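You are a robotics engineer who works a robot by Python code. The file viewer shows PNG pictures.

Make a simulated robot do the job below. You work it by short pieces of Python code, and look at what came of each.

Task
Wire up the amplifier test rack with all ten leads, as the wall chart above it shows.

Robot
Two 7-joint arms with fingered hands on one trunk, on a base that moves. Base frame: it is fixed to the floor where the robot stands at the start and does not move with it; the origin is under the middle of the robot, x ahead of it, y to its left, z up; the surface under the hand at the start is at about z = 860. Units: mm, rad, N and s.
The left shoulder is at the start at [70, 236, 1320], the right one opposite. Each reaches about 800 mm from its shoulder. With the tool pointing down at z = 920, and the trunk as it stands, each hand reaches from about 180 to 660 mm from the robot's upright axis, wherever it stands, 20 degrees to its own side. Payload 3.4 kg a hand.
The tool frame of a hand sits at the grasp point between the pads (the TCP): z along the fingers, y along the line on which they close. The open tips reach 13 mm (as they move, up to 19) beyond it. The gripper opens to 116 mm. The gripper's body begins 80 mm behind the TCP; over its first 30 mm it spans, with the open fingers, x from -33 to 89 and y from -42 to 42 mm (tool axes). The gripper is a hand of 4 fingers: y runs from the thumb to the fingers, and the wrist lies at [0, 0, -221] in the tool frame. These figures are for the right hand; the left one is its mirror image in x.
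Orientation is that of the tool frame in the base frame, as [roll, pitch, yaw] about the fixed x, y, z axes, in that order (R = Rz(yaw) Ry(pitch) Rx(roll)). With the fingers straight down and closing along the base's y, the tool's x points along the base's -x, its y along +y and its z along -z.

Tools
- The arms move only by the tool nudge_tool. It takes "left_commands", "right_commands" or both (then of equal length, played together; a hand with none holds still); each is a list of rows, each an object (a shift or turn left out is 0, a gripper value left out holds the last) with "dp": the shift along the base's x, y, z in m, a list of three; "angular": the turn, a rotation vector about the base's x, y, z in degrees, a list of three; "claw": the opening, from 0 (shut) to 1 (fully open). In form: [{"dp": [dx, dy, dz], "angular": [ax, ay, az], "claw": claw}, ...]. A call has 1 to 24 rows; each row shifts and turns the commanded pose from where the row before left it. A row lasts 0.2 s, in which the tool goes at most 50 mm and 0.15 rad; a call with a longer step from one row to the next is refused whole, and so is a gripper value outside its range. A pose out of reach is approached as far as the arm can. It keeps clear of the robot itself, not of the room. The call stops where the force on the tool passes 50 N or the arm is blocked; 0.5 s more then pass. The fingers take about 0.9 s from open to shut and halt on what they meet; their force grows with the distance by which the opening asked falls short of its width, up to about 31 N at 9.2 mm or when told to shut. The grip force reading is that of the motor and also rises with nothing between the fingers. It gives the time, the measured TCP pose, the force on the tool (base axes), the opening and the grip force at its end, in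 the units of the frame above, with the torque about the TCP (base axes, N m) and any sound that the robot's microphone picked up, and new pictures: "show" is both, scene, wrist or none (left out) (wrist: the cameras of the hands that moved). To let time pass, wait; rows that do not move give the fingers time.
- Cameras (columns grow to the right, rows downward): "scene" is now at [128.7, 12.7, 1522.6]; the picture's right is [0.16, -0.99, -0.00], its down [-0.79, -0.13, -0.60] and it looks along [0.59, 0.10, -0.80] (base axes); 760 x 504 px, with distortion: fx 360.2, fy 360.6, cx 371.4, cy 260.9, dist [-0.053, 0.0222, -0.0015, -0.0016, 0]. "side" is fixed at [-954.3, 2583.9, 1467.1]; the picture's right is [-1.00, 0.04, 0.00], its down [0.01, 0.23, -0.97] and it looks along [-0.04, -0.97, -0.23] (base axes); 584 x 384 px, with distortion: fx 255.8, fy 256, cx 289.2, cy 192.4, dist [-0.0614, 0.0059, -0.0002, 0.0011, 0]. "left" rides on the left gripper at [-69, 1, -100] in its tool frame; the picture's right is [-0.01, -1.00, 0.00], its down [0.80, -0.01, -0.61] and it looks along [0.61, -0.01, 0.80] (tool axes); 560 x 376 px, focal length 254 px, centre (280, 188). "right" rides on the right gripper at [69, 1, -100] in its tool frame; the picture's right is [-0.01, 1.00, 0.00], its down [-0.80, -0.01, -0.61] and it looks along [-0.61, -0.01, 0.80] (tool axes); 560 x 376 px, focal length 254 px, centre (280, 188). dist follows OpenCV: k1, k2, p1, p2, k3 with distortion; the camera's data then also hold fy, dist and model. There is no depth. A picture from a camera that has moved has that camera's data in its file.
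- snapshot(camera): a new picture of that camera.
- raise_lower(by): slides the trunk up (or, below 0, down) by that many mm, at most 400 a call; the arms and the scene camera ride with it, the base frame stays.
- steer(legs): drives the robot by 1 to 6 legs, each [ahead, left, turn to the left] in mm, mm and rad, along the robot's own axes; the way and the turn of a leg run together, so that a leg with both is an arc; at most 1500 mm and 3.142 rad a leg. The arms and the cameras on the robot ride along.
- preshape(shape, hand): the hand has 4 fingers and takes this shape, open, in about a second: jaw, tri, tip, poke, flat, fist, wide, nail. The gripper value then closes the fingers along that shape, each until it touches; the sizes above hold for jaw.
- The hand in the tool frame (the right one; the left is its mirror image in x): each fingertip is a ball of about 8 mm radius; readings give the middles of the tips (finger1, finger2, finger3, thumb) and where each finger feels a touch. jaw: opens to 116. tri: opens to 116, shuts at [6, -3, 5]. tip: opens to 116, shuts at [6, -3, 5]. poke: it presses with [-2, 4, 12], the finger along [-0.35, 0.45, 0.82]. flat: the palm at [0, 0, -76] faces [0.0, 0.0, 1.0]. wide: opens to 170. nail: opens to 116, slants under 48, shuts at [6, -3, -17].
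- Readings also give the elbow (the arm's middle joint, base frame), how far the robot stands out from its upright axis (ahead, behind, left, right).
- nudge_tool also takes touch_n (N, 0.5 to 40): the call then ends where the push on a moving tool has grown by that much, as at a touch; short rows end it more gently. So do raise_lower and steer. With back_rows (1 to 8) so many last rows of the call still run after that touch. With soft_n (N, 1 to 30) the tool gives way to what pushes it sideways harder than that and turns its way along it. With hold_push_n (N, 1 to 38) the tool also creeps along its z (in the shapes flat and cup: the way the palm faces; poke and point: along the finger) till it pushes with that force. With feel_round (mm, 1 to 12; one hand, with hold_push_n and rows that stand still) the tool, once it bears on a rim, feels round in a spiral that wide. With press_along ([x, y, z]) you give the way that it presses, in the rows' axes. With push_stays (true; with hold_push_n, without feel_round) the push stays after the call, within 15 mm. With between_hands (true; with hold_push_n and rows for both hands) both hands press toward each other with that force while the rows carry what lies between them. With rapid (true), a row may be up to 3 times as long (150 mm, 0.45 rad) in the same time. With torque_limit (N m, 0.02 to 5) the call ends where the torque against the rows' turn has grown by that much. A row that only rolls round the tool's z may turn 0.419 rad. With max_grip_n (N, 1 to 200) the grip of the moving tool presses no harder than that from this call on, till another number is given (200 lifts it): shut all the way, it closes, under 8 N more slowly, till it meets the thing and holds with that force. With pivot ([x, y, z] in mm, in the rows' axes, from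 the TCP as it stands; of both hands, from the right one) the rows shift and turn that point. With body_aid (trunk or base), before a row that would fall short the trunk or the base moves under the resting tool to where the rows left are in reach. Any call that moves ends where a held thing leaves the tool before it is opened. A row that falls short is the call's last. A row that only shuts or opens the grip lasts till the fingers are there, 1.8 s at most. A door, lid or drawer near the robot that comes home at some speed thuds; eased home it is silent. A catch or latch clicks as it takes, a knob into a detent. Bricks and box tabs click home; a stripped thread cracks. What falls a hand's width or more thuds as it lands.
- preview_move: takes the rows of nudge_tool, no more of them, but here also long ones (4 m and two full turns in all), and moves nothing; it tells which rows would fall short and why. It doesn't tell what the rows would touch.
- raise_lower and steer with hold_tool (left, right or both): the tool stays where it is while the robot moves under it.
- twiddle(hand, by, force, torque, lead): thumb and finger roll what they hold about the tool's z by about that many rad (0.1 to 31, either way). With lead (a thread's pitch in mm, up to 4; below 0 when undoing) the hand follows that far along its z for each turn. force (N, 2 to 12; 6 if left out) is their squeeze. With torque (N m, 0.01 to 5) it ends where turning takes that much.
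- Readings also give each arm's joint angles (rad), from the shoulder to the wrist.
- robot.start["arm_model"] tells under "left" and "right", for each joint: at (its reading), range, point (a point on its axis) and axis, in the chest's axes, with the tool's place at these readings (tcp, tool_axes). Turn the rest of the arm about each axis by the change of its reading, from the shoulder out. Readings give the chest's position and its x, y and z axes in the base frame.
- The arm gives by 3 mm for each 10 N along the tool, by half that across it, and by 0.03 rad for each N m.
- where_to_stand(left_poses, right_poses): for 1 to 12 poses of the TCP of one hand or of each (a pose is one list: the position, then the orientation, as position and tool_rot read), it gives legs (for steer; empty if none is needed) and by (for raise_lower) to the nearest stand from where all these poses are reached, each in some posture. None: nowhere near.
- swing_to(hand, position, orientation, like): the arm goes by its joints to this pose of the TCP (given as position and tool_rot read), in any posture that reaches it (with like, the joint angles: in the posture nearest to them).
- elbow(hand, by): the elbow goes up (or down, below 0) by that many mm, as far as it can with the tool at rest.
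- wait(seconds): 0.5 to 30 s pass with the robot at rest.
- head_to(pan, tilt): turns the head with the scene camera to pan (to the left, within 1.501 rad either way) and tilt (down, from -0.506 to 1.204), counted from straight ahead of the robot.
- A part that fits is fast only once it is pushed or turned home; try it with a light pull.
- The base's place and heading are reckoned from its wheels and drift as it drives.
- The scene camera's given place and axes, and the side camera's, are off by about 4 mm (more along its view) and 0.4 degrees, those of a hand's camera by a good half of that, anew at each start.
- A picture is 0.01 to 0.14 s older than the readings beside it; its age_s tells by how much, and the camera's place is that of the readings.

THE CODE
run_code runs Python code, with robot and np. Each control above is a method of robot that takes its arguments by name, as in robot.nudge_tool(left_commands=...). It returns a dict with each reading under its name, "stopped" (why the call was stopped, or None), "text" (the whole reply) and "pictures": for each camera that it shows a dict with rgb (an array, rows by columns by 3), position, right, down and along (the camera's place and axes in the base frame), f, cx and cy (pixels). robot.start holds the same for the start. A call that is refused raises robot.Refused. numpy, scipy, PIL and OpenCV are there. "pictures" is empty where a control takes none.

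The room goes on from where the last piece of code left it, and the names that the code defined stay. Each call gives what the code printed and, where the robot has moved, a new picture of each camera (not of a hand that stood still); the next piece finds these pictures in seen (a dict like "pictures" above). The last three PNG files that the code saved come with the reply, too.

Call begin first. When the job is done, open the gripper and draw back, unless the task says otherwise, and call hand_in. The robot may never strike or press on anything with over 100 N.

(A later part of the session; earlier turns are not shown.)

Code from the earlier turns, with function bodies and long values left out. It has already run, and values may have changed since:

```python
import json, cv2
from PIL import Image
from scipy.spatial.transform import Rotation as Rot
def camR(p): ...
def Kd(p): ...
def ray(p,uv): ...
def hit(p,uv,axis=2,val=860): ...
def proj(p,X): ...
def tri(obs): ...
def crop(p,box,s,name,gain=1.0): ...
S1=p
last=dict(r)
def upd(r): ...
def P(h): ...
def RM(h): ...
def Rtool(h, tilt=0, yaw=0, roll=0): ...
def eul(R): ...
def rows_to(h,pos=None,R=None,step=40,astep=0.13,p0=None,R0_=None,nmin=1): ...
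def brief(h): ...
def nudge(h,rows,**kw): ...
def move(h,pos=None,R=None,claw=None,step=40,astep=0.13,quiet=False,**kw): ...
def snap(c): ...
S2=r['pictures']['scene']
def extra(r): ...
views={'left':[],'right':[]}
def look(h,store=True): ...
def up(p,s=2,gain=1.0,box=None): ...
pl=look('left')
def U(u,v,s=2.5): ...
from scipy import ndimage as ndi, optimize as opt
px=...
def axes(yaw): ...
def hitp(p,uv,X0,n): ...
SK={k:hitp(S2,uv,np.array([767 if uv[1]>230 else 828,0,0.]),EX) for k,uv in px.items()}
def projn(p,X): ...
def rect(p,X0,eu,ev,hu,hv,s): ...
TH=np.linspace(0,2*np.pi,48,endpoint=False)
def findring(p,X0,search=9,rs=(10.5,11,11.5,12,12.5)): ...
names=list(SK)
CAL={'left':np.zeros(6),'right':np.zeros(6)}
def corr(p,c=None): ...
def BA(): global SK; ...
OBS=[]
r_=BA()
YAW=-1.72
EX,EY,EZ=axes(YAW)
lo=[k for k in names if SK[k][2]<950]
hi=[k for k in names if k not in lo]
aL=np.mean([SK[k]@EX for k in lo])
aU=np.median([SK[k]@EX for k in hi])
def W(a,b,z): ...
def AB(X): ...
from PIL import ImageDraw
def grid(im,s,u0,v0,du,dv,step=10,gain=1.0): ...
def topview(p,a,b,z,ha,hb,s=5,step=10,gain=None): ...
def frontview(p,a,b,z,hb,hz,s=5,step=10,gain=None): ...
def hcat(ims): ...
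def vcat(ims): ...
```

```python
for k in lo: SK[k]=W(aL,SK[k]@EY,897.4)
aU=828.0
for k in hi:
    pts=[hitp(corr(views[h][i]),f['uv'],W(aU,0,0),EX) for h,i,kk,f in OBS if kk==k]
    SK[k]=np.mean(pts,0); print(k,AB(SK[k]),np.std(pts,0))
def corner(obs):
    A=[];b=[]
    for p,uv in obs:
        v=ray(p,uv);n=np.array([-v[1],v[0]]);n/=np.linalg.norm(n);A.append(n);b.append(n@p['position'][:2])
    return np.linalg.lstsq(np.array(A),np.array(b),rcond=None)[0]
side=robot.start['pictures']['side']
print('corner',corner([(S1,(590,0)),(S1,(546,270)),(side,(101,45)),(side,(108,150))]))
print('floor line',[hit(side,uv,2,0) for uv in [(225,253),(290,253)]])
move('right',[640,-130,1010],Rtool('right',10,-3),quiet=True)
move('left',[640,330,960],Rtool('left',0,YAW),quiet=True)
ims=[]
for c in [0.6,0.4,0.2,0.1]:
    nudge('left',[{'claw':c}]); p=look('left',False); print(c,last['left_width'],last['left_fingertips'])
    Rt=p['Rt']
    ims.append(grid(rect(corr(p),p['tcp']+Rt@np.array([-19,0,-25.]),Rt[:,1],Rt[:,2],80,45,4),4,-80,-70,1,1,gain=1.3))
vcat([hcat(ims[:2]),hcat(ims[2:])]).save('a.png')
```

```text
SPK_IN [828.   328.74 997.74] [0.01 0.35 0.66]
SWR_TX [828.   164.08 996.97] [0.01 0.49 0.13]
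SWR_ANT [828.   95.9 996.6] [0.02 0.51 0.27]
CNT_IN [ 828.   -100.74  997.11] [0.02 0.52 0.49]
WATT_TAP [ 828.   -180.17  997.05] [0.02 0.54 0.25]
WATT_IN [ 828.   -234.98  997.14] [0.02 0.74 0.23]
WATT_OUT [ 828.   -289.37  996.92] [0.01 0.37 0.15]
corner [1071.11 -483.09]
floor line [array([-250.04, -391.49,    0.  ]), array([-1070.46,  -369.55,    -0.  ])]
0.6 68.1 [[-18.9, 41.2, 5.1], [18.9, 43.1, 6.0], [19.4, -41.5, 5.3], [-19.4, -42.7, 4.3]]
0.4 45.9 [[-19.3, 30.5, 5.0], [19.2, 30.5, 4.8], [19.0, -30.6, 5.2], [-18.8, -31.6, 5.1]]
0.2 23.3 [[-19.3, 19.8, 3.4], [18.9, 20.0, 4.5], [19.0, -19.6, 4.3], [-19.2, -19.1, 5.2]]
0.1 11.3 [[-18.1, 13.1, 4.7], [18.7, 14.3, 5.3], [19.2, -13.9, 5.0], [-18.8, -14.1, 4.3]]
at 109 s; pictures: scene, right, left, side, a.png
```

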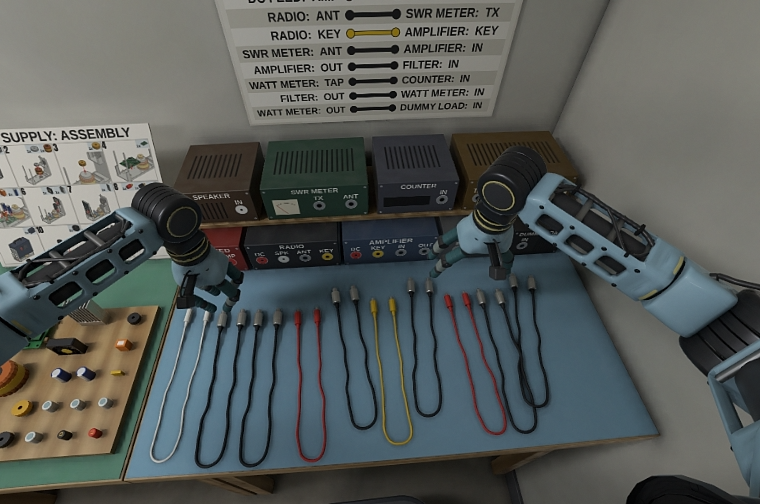

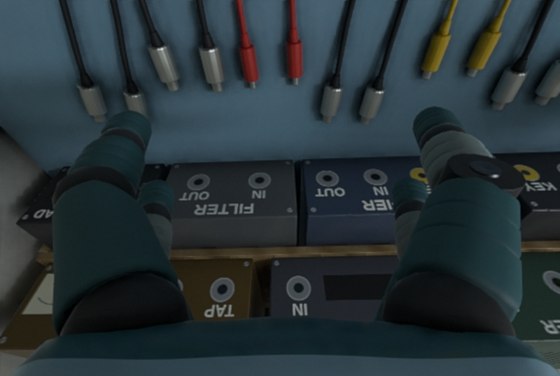

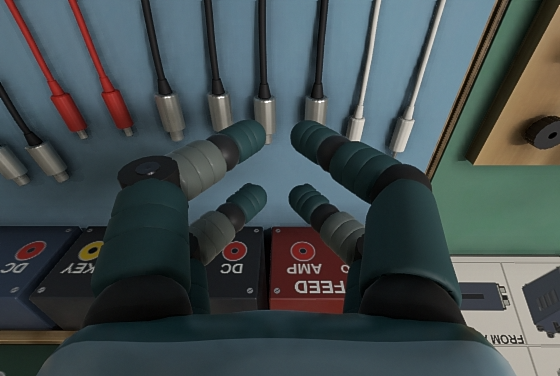

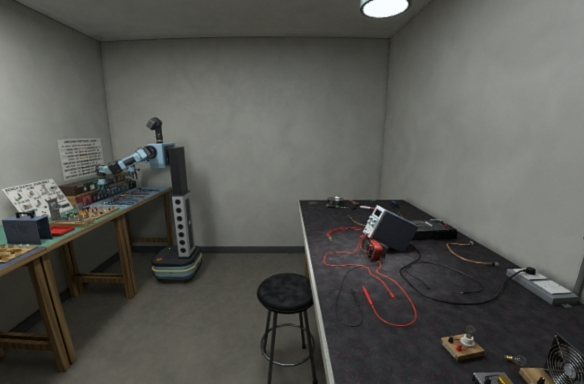

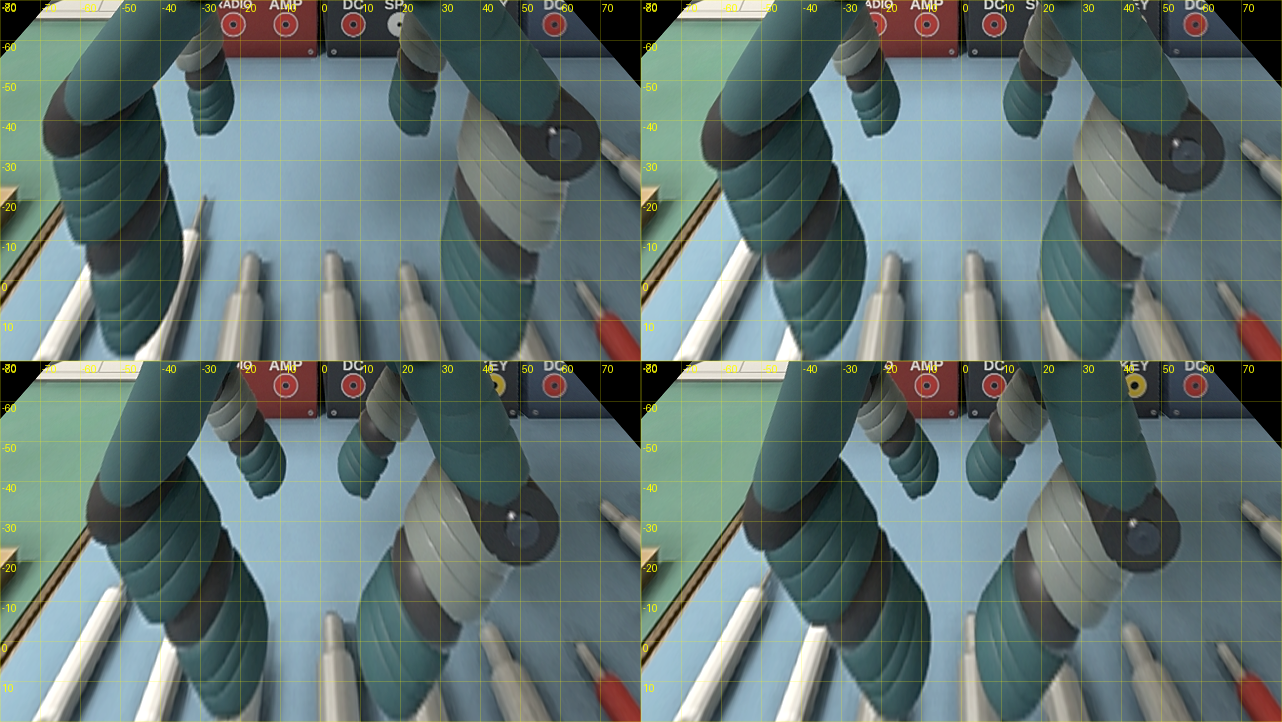

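```python
def goto(h,pos,R=None,tol=0.8,n=2,**kw):
    r=move(h,pos,R,quiet=True,**kw); kw.pop('claw',None)
    for i in range(n):
        if r['stopped']: break
        e=np.linalg.norm(P(h)-pos); w=0 if R is None else Rot.from_matrix(R@RM(h).T).magnitude()
        if e<tol and w<0.006: break
        r=move(h,pos,R,quiet=True,**kw)
    return r
def state(h):
    print(h,'ab',AB(P(h)),'rotErr',np.degrees(Rot.from_matrix(RM(h)@Rtool(h,0,YAW).T).as_rotvec()),'F',np.array(last[h+'_wrist_force']),'w',last[h+'_width'],'g',last[h+'_grip_force'],'elb',last[h+'_elbow'],last['stopped'] or '')
ims=[]
for h,b in(('left',330),('right',-120)):
    goto(h,W(715,b,930),Rtool(h,0,YAW),claw=0.2); 
    goto(h,W(715,b,888),Rtool(h,0,YAW)); state(h)
    r=nudge(h,[{'dp':[0,0,-0.0015]}]*14,touch_n=3); state(h); print(last[h+'_fingertips'])
    p=look(h,False); state(h); ims.append(up(p,1.5,1.3)); globals()['touch_'+h]=p
    nudge(h,[{'dp':[0,0,0.02]}]*3)
hcat(ims).save('a.png')
```

```text
left ab [715.74 329.23 888.  ] rotErr [ 0.03 -0.06  0.12] F [-0.3 -0.5 -0.2] w 23.3 g 0.0 elb [440.6, 386.8, 1195.5] 
  >> left_touch: [-, [17.1, 20.5, 13.8], -, -] | stopped in row 12 (left hand): the force on the tool changed by as much as was asked; the commanded pose now lies on the row's line, as far along as the tool got
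left ab [715.86 328.43 873.2 ] rotErr [-0.04 -0.06  0.  ] F [ 0.  -0.6  1.3] w 23.7 g 0.1 elb [440.2, 376.3, 1195.2] stopped in row 12 (left hand): the force on the tool changed by as much as was asked; the commanded pose now lies on the row's line, as far along as the tool got
[[-19.3, 19.1, 4.0], [19.0, 19.0, 4.4], [19.4, -20.0, 5.3], [-19.3, -19.8, 4.3]]
left ab [715.77 328.33 873.3 ] rotErr [ 0.03 -0.06  0.12] F [0.1 0.  0.4] w 23.8 g 0.1 elb [440.2, 376.3, 1195.2] 
right ab [ 714.51 -119.51  887.5 ] rotErr [-0.04 -0.06  0.02] F [ 0.   0.2 -0.2] w 22.2 g 0.0 elb [419.7, -227.1, 1177.3] 
  >> stopped in row 13 (right hand): the force on the tool changed by as much as was asked; the commanded pose now lies on the row's line, as far along as the tool got
right ab [ 714.29 -119.01  873.9 ] rotErr [-0.04 -0.06  0.08] F [0.9 0.1 0.5] w 23.4 g 0.1 elb [420.2, -219.2, 1174.9] stopped in row 13 (right hand): the force on the tool changed by as much as was asked; the commanded pose now lies on the row's line, as far along as the tool got
[[19.2, 18.4, 4.9], [-18.9, 19.3, 5.4], [-18.7, -18.6, 5.4], [18.1, -18.6, 4.3]]
right ab [ 714.79 -118.9   874.1 ] rotErr [-0.04 -0.06  0.08] F [-1.1 -0.4  0. ] w 21.3 g 0.1 elb [420.2, -219.2, 1174.9]
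at 129 s; pictures: scene, right, left, side, a.png
```

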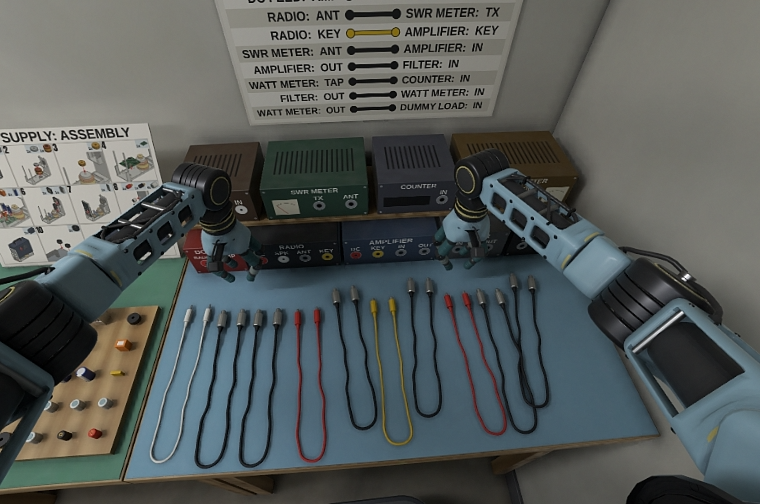

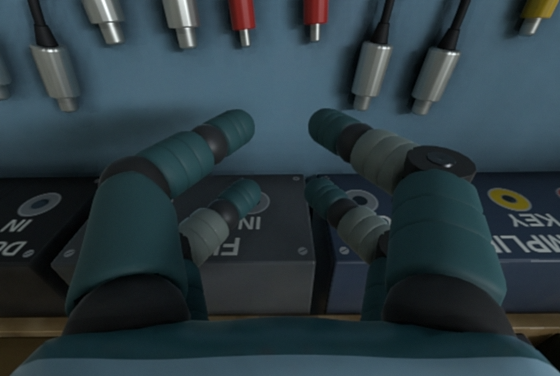

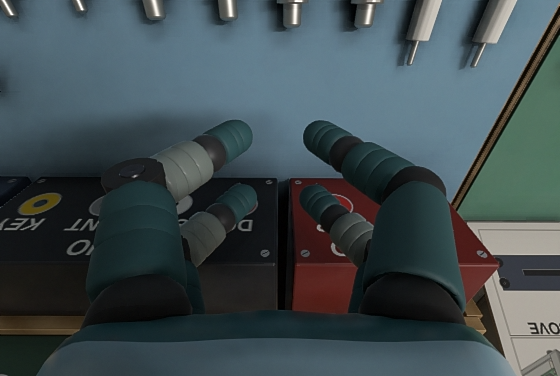

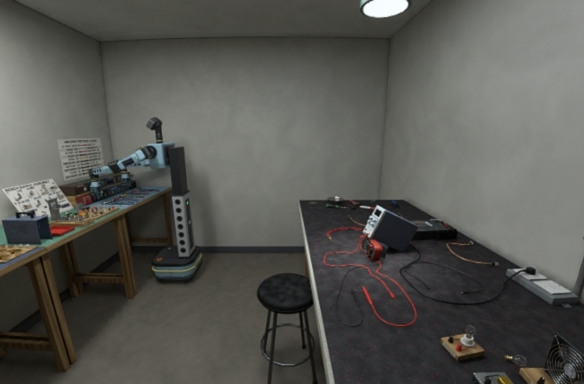

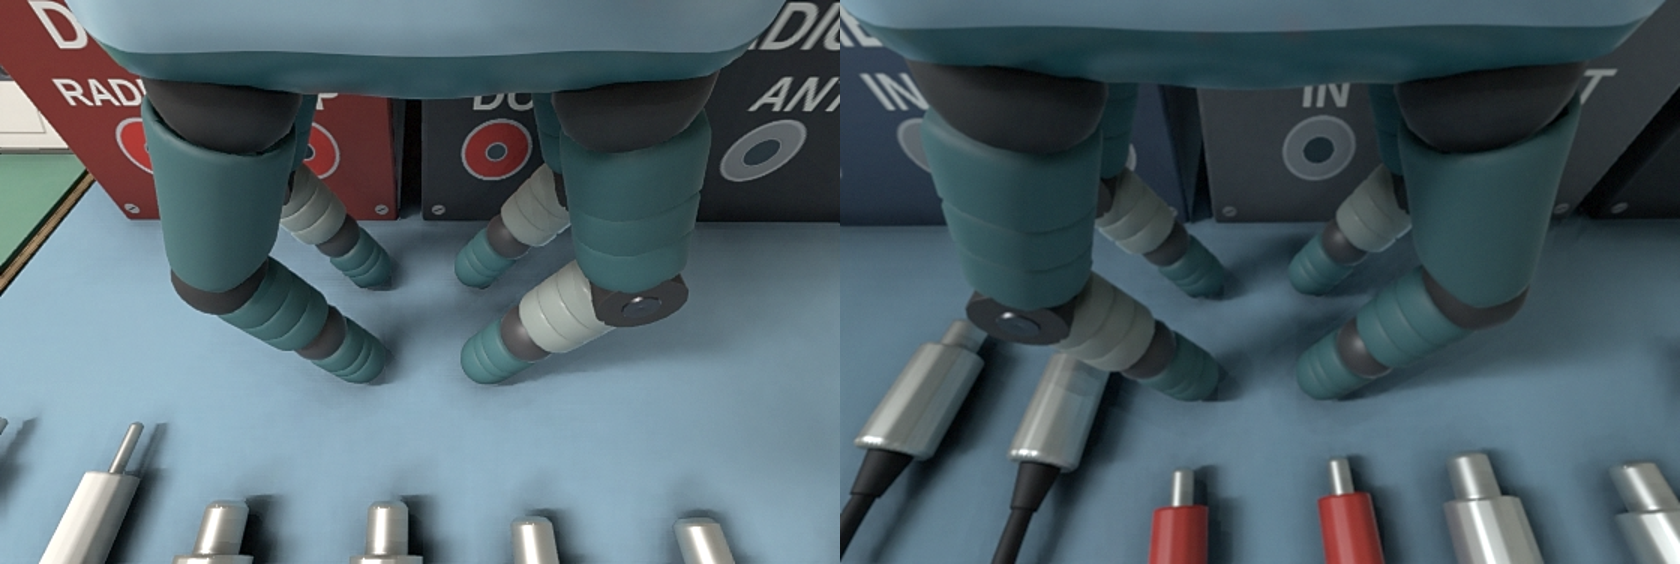

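```python
TIPS={'left':[((-19,-19.7,4.5),U(367,358,1.5)),((-19,19.3,4.5),U(485,357,1.5)),((19,-19.7,4.7),U(372,268,1.5)),((19,19.3,4.7),U(473,268,1.5))],
'right':[((19,18.7,4.7),U(357,374,1.5)),((19,-18.7,4.7),U(482,374,1.5)),((-19,18.9,5),U(365,277,1.5)),((-19,-18.7,5),U(468,275,1.5))]}
tv={'left':touch_left,'right':touch_right}
for h in tv:
    for c in (None,np.zeros(6)):
        print(h,np.array([projn(corr(tv[h],c),tv[h]['tcp']+tv[h]['Rt']@np.array(t))-uv for t,uv in TIPS[h]]).ravel())
views['left'].append(touch_left);views['right'].append(touch_right)
def detect_all():
    global OBS
    OBS=[]
    for h in views:
        for i,p in enumerate(views[h]):
            cp=corr(p)
            for k,X in SK.items():
                f=findring(cp,X,search=3,rs=(12.5,13,13.5))
                if f and f['score']>0.03 and f['lo']>0.015 and 12<f['r']<14.2: OBS.append((h,i,k,f))
detect_all()
def BA2():
    global SK,YAW,EX,EY,EZ,aL,aU,zL,zU
    vs=sorted(set((h,i) for h,i,k,f in OBS))
    x0=np.concatenate([CAL['left'],CAL['right'],[YAW,aL,aU,895,995],[SK[k]@EY for k in names],np.zeros(2),np.zeros(3*len(vs))])
    def unpack(x):
        ex,ey,ez=axes(x[12])
        return np.array([(x[13] if k in lo else x[14])*ex+x[17+i]*ey+(x[15] if k in lo else x[16])*ez for i,k in enumerate(names)])
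    def res(x):
        c={'left':x[:6],'right':x[6:12]};S=unpack(x)
        cp={v:corr(views[v[0]][v[1]],c[v[0]]) for v in vs}
        for j,v in enumerate(vs): cp[v]['position']=cp[v]['position']+x[39+3*j:42+3*j]
        for v in vs: cp[v]['f']=254.2*(1+x[37 if v[0]=='left' else 38]/100)
        out=[(projn(cp[(h,i)],S[names.index(k)])-f['uv'])/0.25 for h,i,k,f in OBS]
        for h in tv:
            q=corr(tv[h],c[h]); out+=[(projn(q,tv[h]['tcp']+tv[h]['Rt']@np.array(t))-uv)/1.5 for t,uv in TIPS[h]]
        return np.concatenate(out+[x[0:3]/2.5,x[3:6]/.25,x[6:9]/2.5,x[9:12]/.25,[(x[15]-895)/0.7],x[37:39]/1e-3,x[39:]/0.5])
    s=opt.least_squares(res,x0,loss='soft_l1',f_scale=2)
    x=s.x;CAL['left'],CAL['right']=x[:6],x[6:12];YAW,aL,aU,zL,zU=x[12:17];EX,EY,EZ=axes(YAW)
    SK=dict(zip(names,unpack(x)))
    print(CAL,x[12:17],x[37:39],'view sd',x[39:].reshape(-1,3).std(0),'res',np.median(np.abs(s.fun[:2*len(OBS)]))*.25)
    print(s.fun[2*len(OBS):2*len(OBS)+16]*1.5)
    for h in tv: print(h,(corr(tv[h])['position']-tv[h]['tcp'])@tv[h]['Rt'])
BA2()
print({k:round(float(SK[k]@EY),1) for k in names})
```

```text
left [ 4.97 -2.37 -0.04 -3.37  1.52  0.57 -1.18  0.37]
left [11.08  1.16  2.46 -0.15  6.11  5.52  0.98  5.08]
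right [ 1.51 -4.06 -0.98 -2.92  0.61 -0.42 -1.95 -0.86]
right [ 1.21  8.81  1.13  9.54  0.34  8.81 -0.62  8.  ]
{'left': array([ 2.46,  2.35, -4.96,  0.34, -0.14,  0.1 ]), 'right': array([ 0.39,  3.51,  2.72, -0.19, -0.02,  0.24])} [ -1.69 766.8  827.03 896.8  996.51] [0. 0.] view sd [0.42 0.55 0.5 ] res 0.060073108514629325
[ 4.39 -0.29 -0.48 -1.39  1.04  2.28 -1.57  1.96  1.22 -1.57 -0.97 -0.44  0.45  1.43 -1.91  0.94]
left [ -71.16   -1.35 -104.83]
right [  64.89    0.4  -100.24]
{'FEED_RADIO': 425.8, 'FEED_AMP': 371.8, 'RADIO_DC': 301.9, 'RADIO_SPK': 253.9, 'RADIO_ANT': 206.0, 'RADIO_KEY': 156.0, 'AMP_DC': 92.1, 'AMP_KEY': 42.2, 'AMP_IN': -9.9, 'AMP_OUT': -63.8, 'FIL_IN': -140.7, 'FIL_OUT': -210.5, 'DUMMY_IN': -293.2, 'SPK_IN': 328.9, 'SWR_TX': 164.0, 'SWR_ANT': 96.1, 'CNT_IN': -100.7, 'WATT_TAP': -180.6, 'WATT_IN': -235.6, 'WATT_OUT': -290.3}
at 129 s; pictures: none, as the robot has not moved
```

```python
move('left',W(640,380,1020),Rtool('left',10,YAW),quiet=True)
goto('right',W(650,-120,940),Rtool('right',0,YAW))
goto('right',W(630,-215,925),Rtool('right',0,YAW),claw=0.9); state('right')
p=look('right'); topview(p,650,-215,868,55,110,6).save('a.png')
pr=p
```

```text
right ab [ 629.93 -216.05  924.8 ] rotErr [-0.26  0.12  0.11] F [-0.6 -0.1 -0.6] w 106.3 g 0.0 elb [337.4, -337.5, 1180.9]
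at 136 s; pictures: scene, right, left, side, a.png
```

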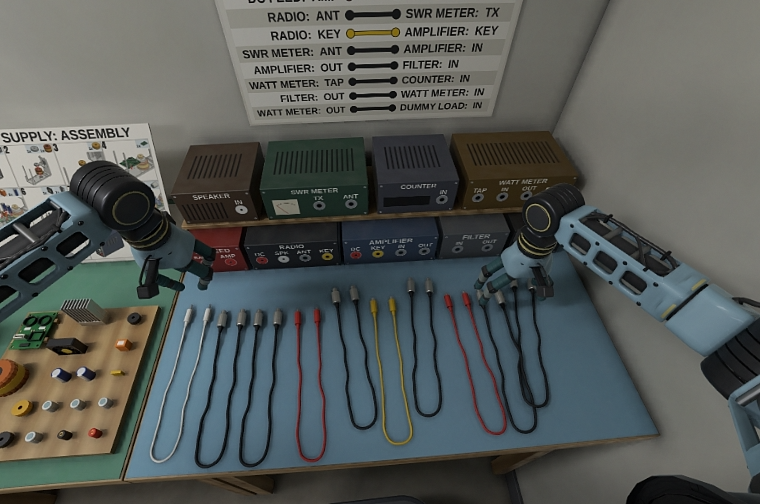

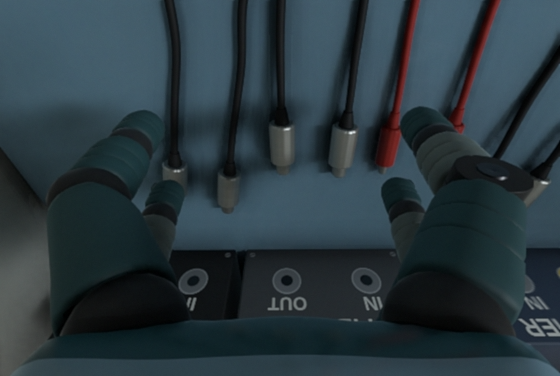

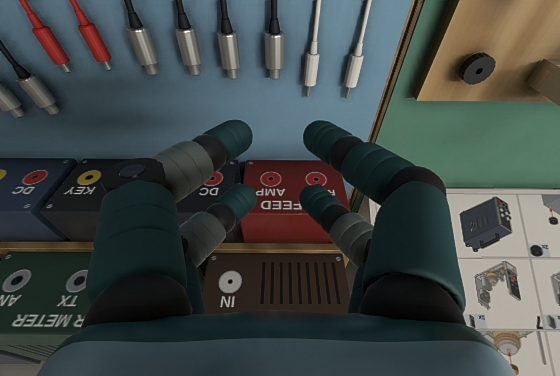

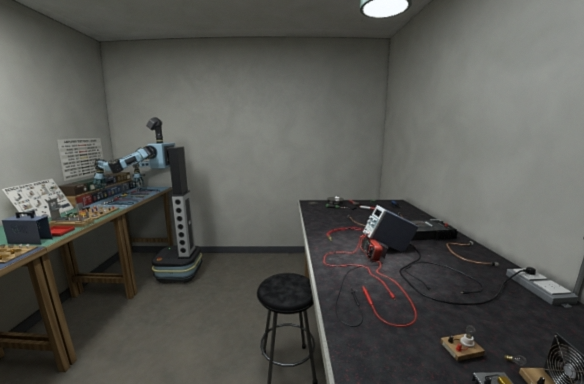

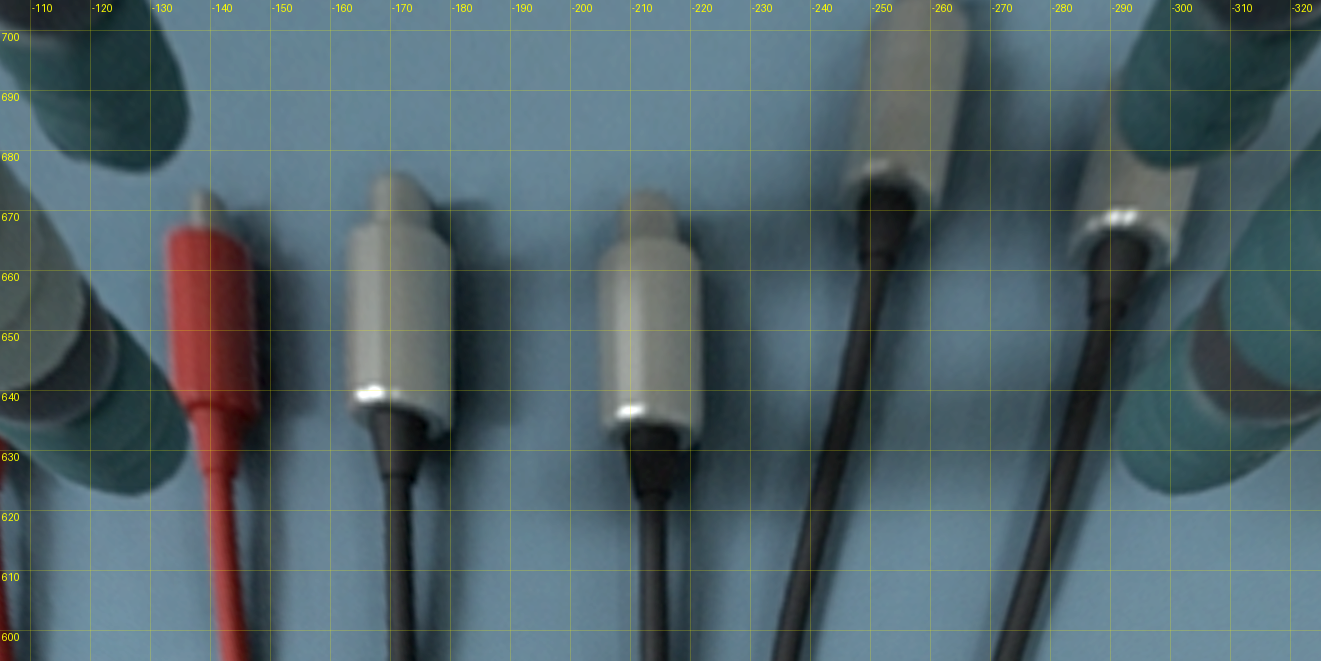

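```python
r=upd(robot.elbow(hand='right',by=-50)); extra(r); state('right'); print(last['right_joint angles'])
goto('right',W(660,-255,925),Rtool('right',0,YAW-5)); state('right'); print(last['right_joint angles'],last['stands out'])
goto('right',W(662,-290,920),Rtool('right',0,YAW-10),claw=0.6); state('right'); print(last['right_joint angles'],last['stands out'])
p=look('right'); topview(p,670,-280,868,55,70,7).save('a.png')
```

```text
right ab [ 629.52 -215.56  925.3 ] rotErr [-0.09  0.17 -0.35] F [-0.7 -0.6 -0.8] w 106.3 g 0.0 elb [327.5, -304.4, 1134.3] 
[0.482, 0.689, -0.471, 1.494, 0.799, -1.676, -1.229]
right ab [ 660.9  -255.26  925.  ] rotErr [ 0.02 -0.17 -5.22] F [-0.5 -0.8 -0.1] w 106.3 g 0.0 elb [344.7, -302.8, 1145.2] 
[0.588, 0.67, -0.461, 1.279, 0.791, -1.634, -1.295] [562.0, 263.0, 516.0, 469.0]
right ab [ 662.8  -289.11  918.3 ] rotErr [-0.03  0.06 -9.81] F [0.9 0.  0.2] w 69.3 g 0.1 elb [344.5, -305.3, 1151.4] 
[0.602, 0.688, -0.435, 1.18, 0.796, -1.595, -1.309] [565.0, 263.0, 516.0, 475.0]
at 143 s; pictures: scene, right, side, a.png
```

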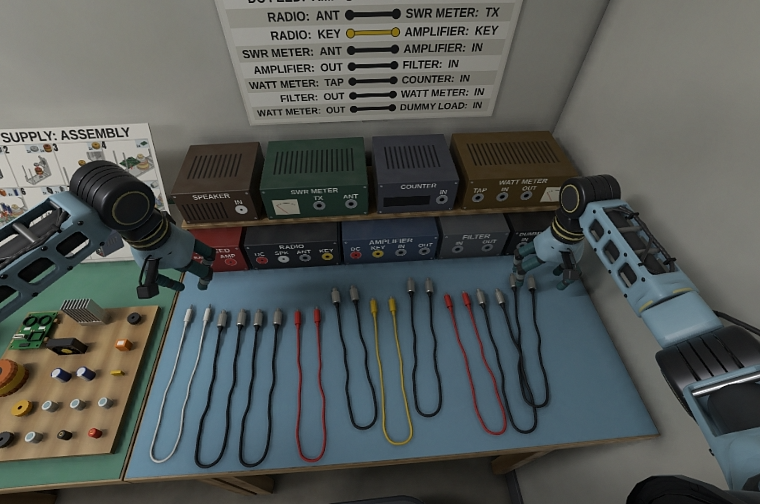

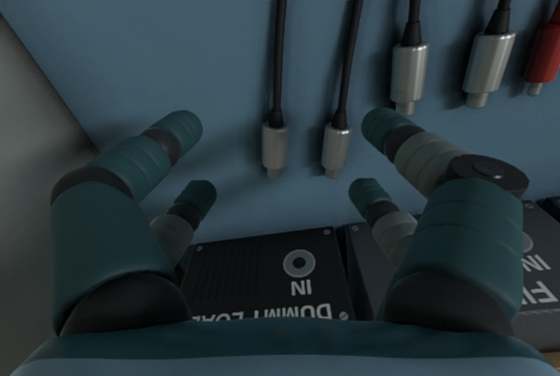

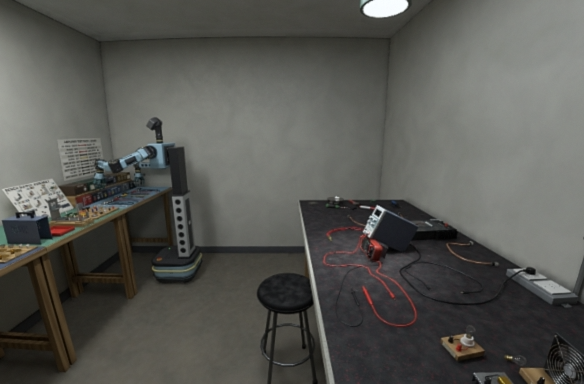

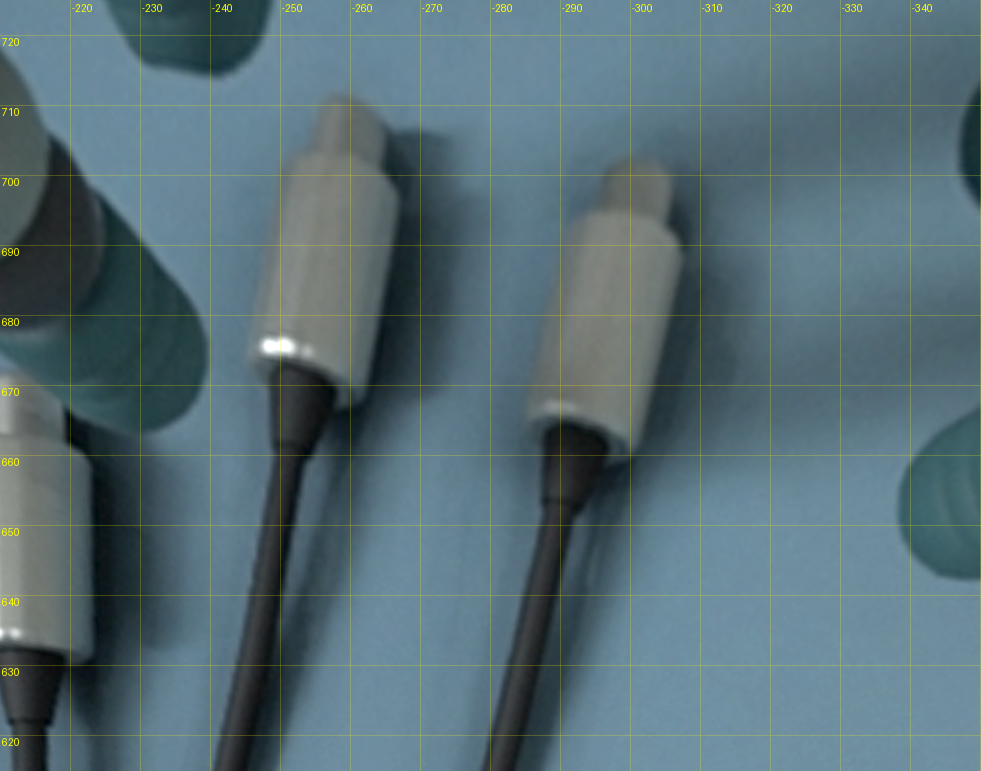

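```python
def dirv(yaw): a=np.radians(YAW+yaw); return np.array([np.cos(a),np.sin(a),0])
def pre(h,a,b,yaw,op=0.23,z=900,back=1.0,side=0):
    d=dirv(yaw); T=W(a,b,z)-(19+back)*d+side*np.cross(EZ,d)
    goto(h,T,Rtool(h,0,YAW+yaw),claw=op); return T
def descend(h,T,z=874.5,tn=4):
    T=T.copy();T[2]=z
    r=move(h,T,None,step=4,touch_n=tn,quiet=True); state(h); return r
T=pre('right',676.5,-296.2,-12)
descend('right',T)
p1=look('right',False)
r=nudge('right',[{'claw':0.0}],max_grip_n=15); state('right'); print(last['right_fingertips'])
p2=look('right',False); state('right')
hcat([up(q,3,1.5,(150,130,410,376)) for q in(p1,p2)]).save('a.png')
```

```text
>> right_touch: [-, -, -, [18.5, -22.6, 14.0]]
right ab [ 654.85 -290.95  873.6 ] rotErr [  0.04   0.11 -12.21] F [ 0.2 -0.5  0.4] w 27.9 g 0.1 elb [342.8, -297.6, 1140.8] 
  >> right_touch: [-, [-17.8, 8.1, 5.7], [-18.9, -7.9, 4.3], [17.6, -7.0, 15.3]]
right ab [ 655.92 -293.42  875.5 ] rotErr [ -0.08   0.13 -12.1 ] F [-1.  -1.4  2. ] w 0.2 g 14.6 elb [347.3, -296.0, 1143.1] 
[[18.7, 10.5, 6.3], [-18.4, 13.3, 5.3], [-18.7, -12.6, 4.1], [18.9, -5.9, 5.8]]
right ab [ 655.92 -293.22  875.4 ] rotErr [ -0.08   0.13 -12.1 ] F [ 0.7 -0.9  3.7] w 0.2 g 14.5 elb [347.3, -296.0, 1143.1]
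at 151 s; pictures: scene, right, side, a.png
```

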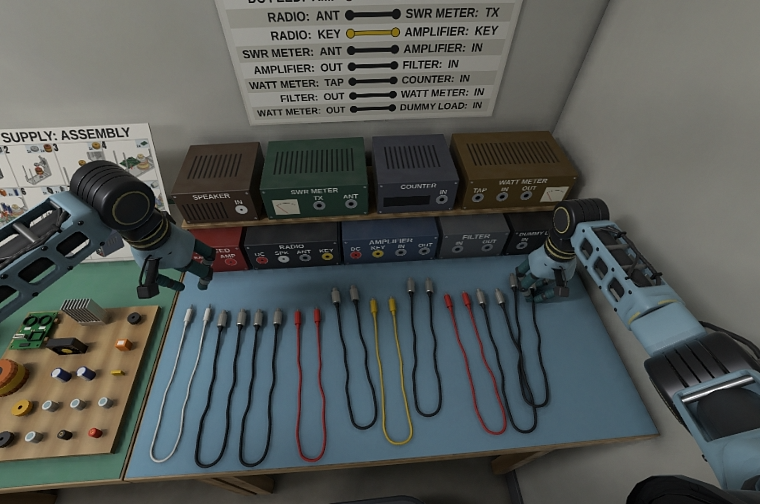

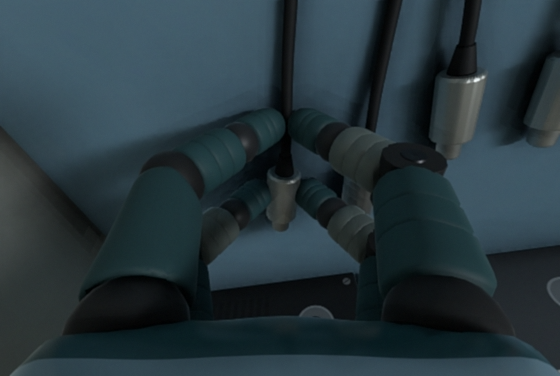

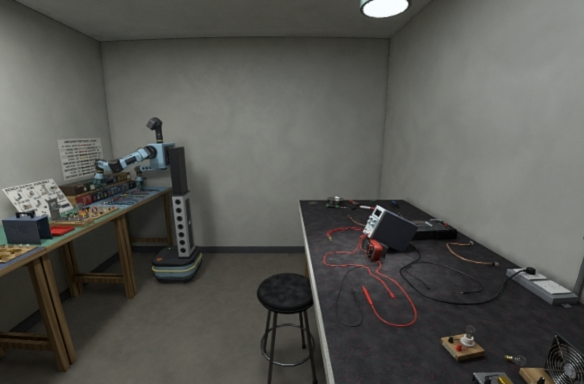

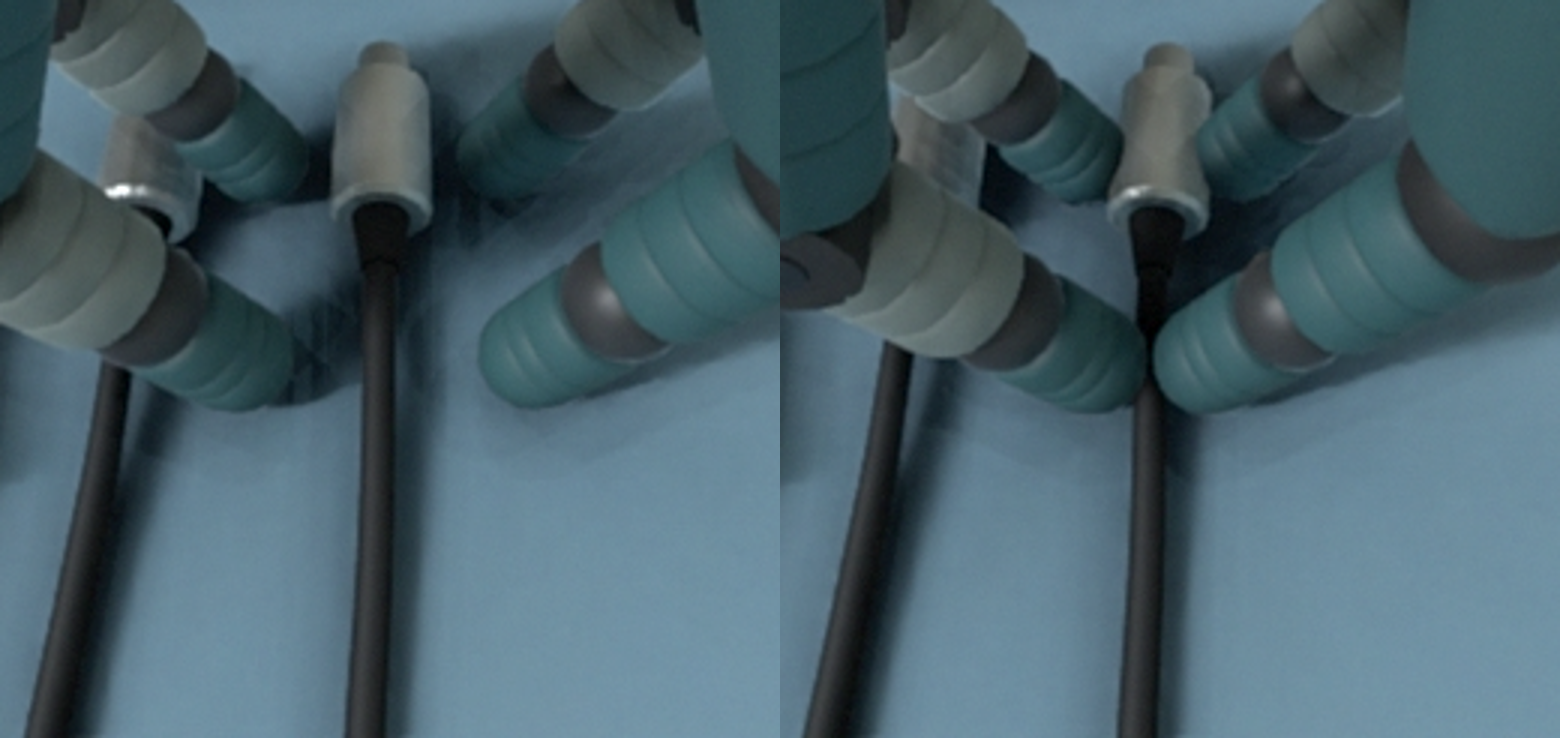

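```python
nudge('right',[{'dp':[0,0,0.008]}]*4); state('right')
goto('right',W(680,-293.2,907),Rtool('right',0,YAW)); state('right'); print(last['right_fingertips'])
p3=look('right',False)
hcat([up(q,4,1.5,(190,80,370,300)) for q in(p2,p3)]).save('a.png')
```

```text
>> right_touch: [-, [-18.0, 8.3, 5.0], [-18.8, -8.0, 4.5], -]
right ab [ 655.58 -292.03  905.7 ] rotErr [  0.02  -0.   -12.21] F [-0.9 -0.4 -0.5] w 0.2 g 14.8 elb [337.1, -306.9, 1148.4] 
  >> right_touch: [-, [-18.7, 7.9, 4.5], [-18.8, -7.9, 3.6], -]
  >> right_touch: [-, [-18.6, 8.5, 5.6], [-19.4, -7.7, 4.1], -]
  >> right_touch: [-, [-17.9, 8.2, 4.7], [-19.1, -7.7, 3.8], -]
right ab [ 679.92 -292.91  906.4 ] rotErr [-0.14  0.35 -0.29] F [-0.9 -0.6 -0.4] w 0.2 g 15.0 elb [367.6, -294.9, 1160.7] 
[[18.2, 10.4, 5.0], [-18.4, 13.3, 5.3], [-18.7, -12.6, 4.1], [18.9, -5.9, 5.8]]
at 155 s; pictures: scene, right, side, a.png
```

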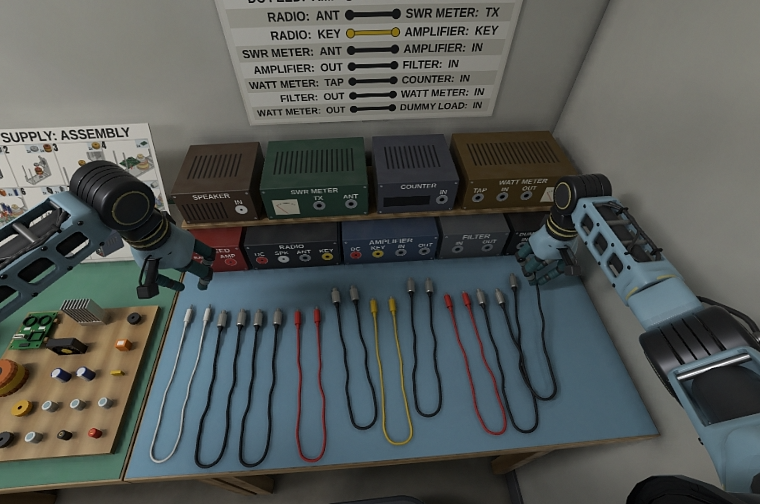

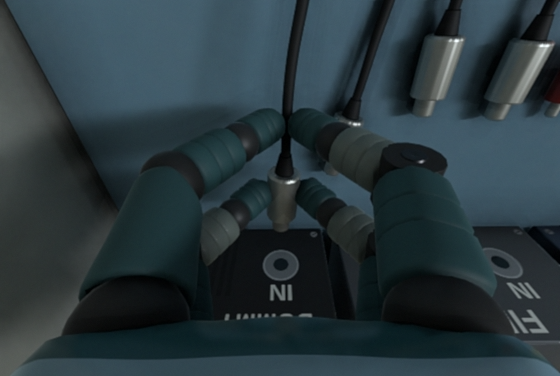

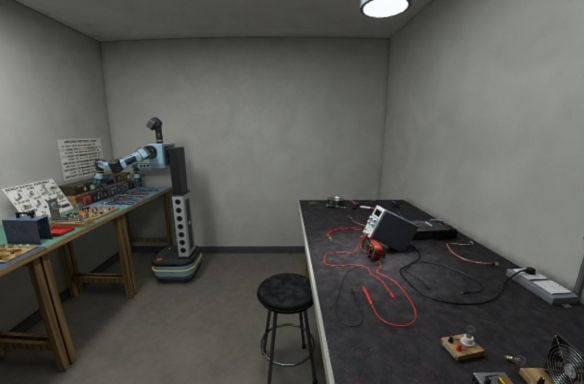

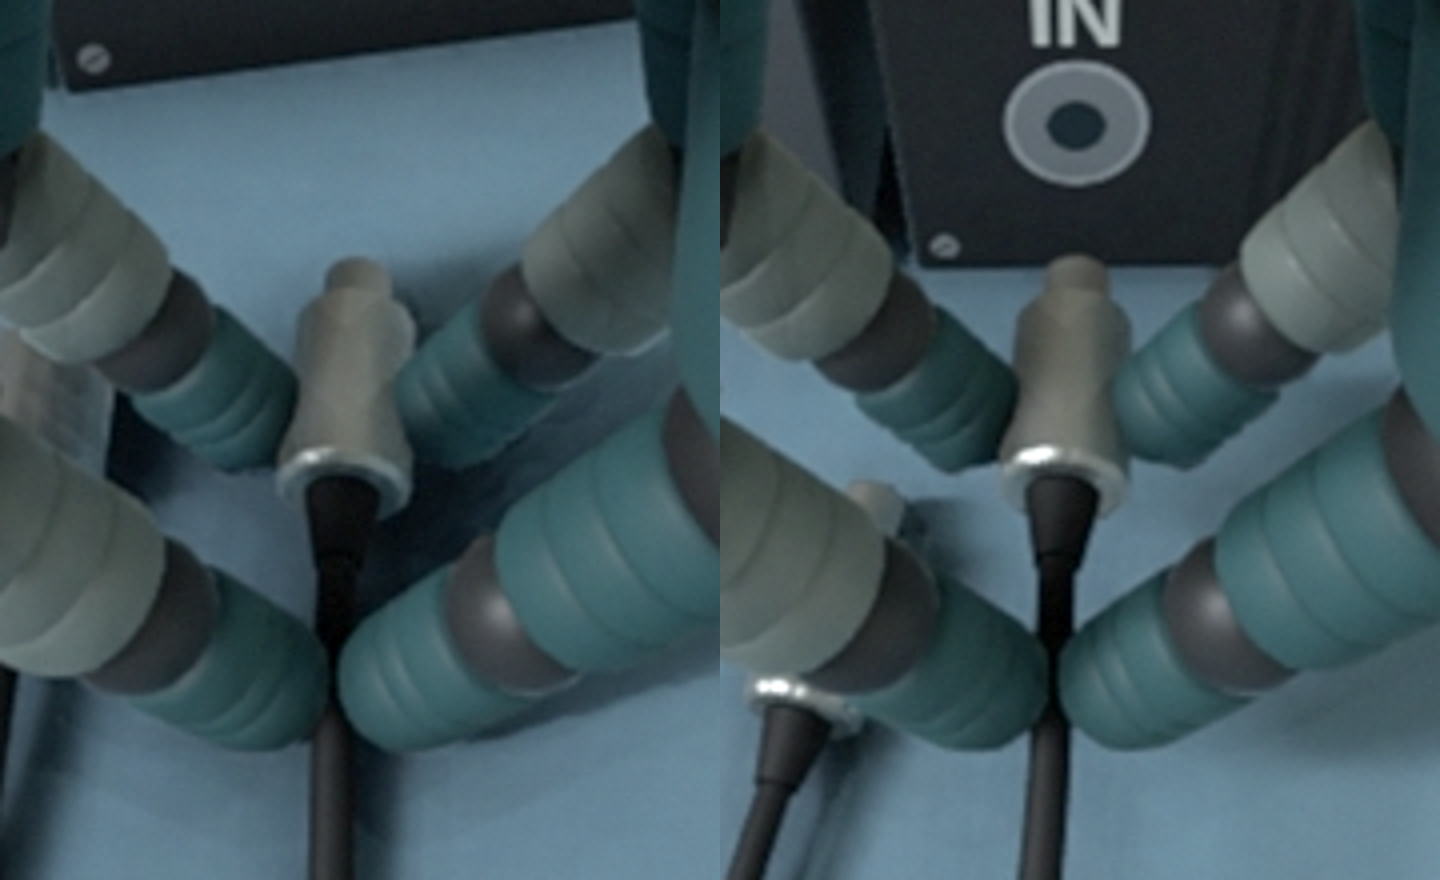

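```python
def pdir(yaw,pitch):
    a=np.radians(YAW+yaw);b=np.radians(pitch); return np.array([np.cos(a)*np.cos(b),np.sin(a)*np.cos(b),np.sin(b)])
def contour(cam,F,d,dims,held=False):
    # F: centre of barrel's front face; dims rb,Lb,rp,Lp. returns list of 3D polylines
    rb,Lb,rp,Lp=dims[:4]
    v=cam-F; v=v-(v@d)*d; D=np.linalg.norm(v); u=v/D; s=np.cross(d,u)
    def circ(t,r,a0,a1,n):
        a=np.radians(np.linspace(a0,a1,n)); return F+t*d+r*(np.cos(a)[:,None]*u+np.sin(a)[:,None]*s)
    def line(t0,t1,r,sg,n):
        a=np.arccos(r/D); return F+np.linspace(t0,t1,n)[:,None]*d+r*(np.cos(a)*u+sg*np.sin(a)*s)
    L=[]
    for sg in(1,-1):
        if held: L+=[line(-6,-1.5,rb,sg,4),line(-Lb+1,-Lb+5,rb,sg,4)]
        else: L.append(line(-Lb+2,-2,rb,sg,12))
        L.append(line(min(Lp-3,6),Lp-1.5,rp,sg,4))
    L.append(circ(Lp-0.4,rp-0.4,-55,55,7))
    L.append(circ(-0.5,rb-0.2,-70,70,11))
    for sg in(1,-1): L.append(circ(-Lb+0.4,rb-0.2,sg*90,sg*135,5))
    return L
def prep(p,sig=0.8):
    k='G%s'%sig
    if k not in p:
        g=np.sqrt(p['rgb'].astype(float)+5)
        p[k]=[(ndi.gaussian_filter(g[...,c],sig,order=(0,1)),ndi.gaussian_filter(g[...,c],sig,order=(1,0))) for c in range(3)]
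    return p[k]
def escore(p,cp,F,d,dims,held=False,sig=0.8):
    G=prep(p,sig);pts=[];ns=[]
    for l in contour(cp['position'],F,d,dims,held):
        uv=projn(cp,l);t=np.gradient(uv,axis=0);t/=np.linalg.norm(t,axis=1)[:,None]+1e-9
        pts.append(uv);ns.append(np.stack([-t[:,1],t[:,0]],1))
    uv=np.vstack(pts);n=np.vstack(ns)
    m=np.array([ndi.map_coordinates(gx,uv.T[::-1],order=1)*n[:,0]+ndi.map_coordinates(gy,uv.T[::-1],order=1)*n[:,1] for gx,gy in G])
    a=m.mean(0); ch=np.sqrt(((m-a)**2).mean(0))
    return np.sqrt(np.sqrt(a**2+9*ch**2)+0.02).mean()
def overlay(p,F,d,dims,s=6,half=(40,48),gain=None,marks=()):
    cp=corr(p); c=projn(cp,F-8*d); c=np.array([559,375])-c
    box=(int(c[0]-half[0]),int(c[1]-half[1]),int(c[0]-half[0])+2*half[0],int(c[1]-half[1])+2*half[1])
    I=up(p,s,gain or(1.6 if p['hand']=='right' else 1.2),box);dr=ImageDraw.Draw(I)
    f=lambda X:((np.array([559,375])-projn(cp,X)-np.array(box[:2])+.5)*s-.5)
    for l in contour(cp['position'],F,d,dims):
        for q in f(l): dr.ellipse([q[0]-1,q[1]-1,q[0]+1,q[1]+1],fill=(0,255,0))
    for m in marks:
        q=f(m); dr.ellipse([q[0]-2,q[1]-2,q[0]+2,q[1]+2],fill=(255,0,255))
    return I
def nm(f,x0,sc,it=1500):
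    x0=np.array(x0,float);return opt.minimize(f,x0,method='Nelder-Mead',options={'initial_simplex':x0+np.vstack([np.zeros(len(x0)),np.diag(sc)]),'maxfev':it,'xatol':0.02,'fatol':1e-5})
def fitdims(vs,a,b,yaw,dims):
    cps=[corr(p) for p in vs]; x=np.array([a,b,861.5+dims[0],yaw,0]+list(dims),float)
    for sig in(1.5,0.8,0.8):
        x=nm(lambda x:-sum(escore(p,cp,W(*x[:3]),pdir(x[3],x[4]),x[5:],False,sig) for p,cp in zip(vs,cps))+0.002*x[4]**2,x,[1,1,1,2,2,.5,1,.5,1],900).x
    print(x); return x,hcat([overlay(p,W(*x[:3]),pdir(x[3],x[4]),x[5:],4) for p in vs])
VL=views['left']
xk,i1=fitdims([VL[0],VL[2],VL[3],VL[14]],647,302,-1,(8,30,4.7,11))
xr,i2=fitdims([VL[0],VL[3],VL[4],VL[14]],646,181,2,(6.5,30,2.8,10))
xw,i3=fitdims([VL[1],VL[2],VL[12],VL[14]],667,452,0,(5.5,30,1.8,14))
vcat([i1,i2,i3]).save('a.png')
```

```text
[644.72 302.   870.38   0.3   -1.07   8.47  22.76   5.05  10.05]
[647.24 181.11 866.88   2.91  -0.58   6.29  27.58   2.31   8.04]
[667.78 451.66 863.85  -3.19   2.78   6.37  28.5    0.08  13.84]
at 155 s; pictures: a.png
```

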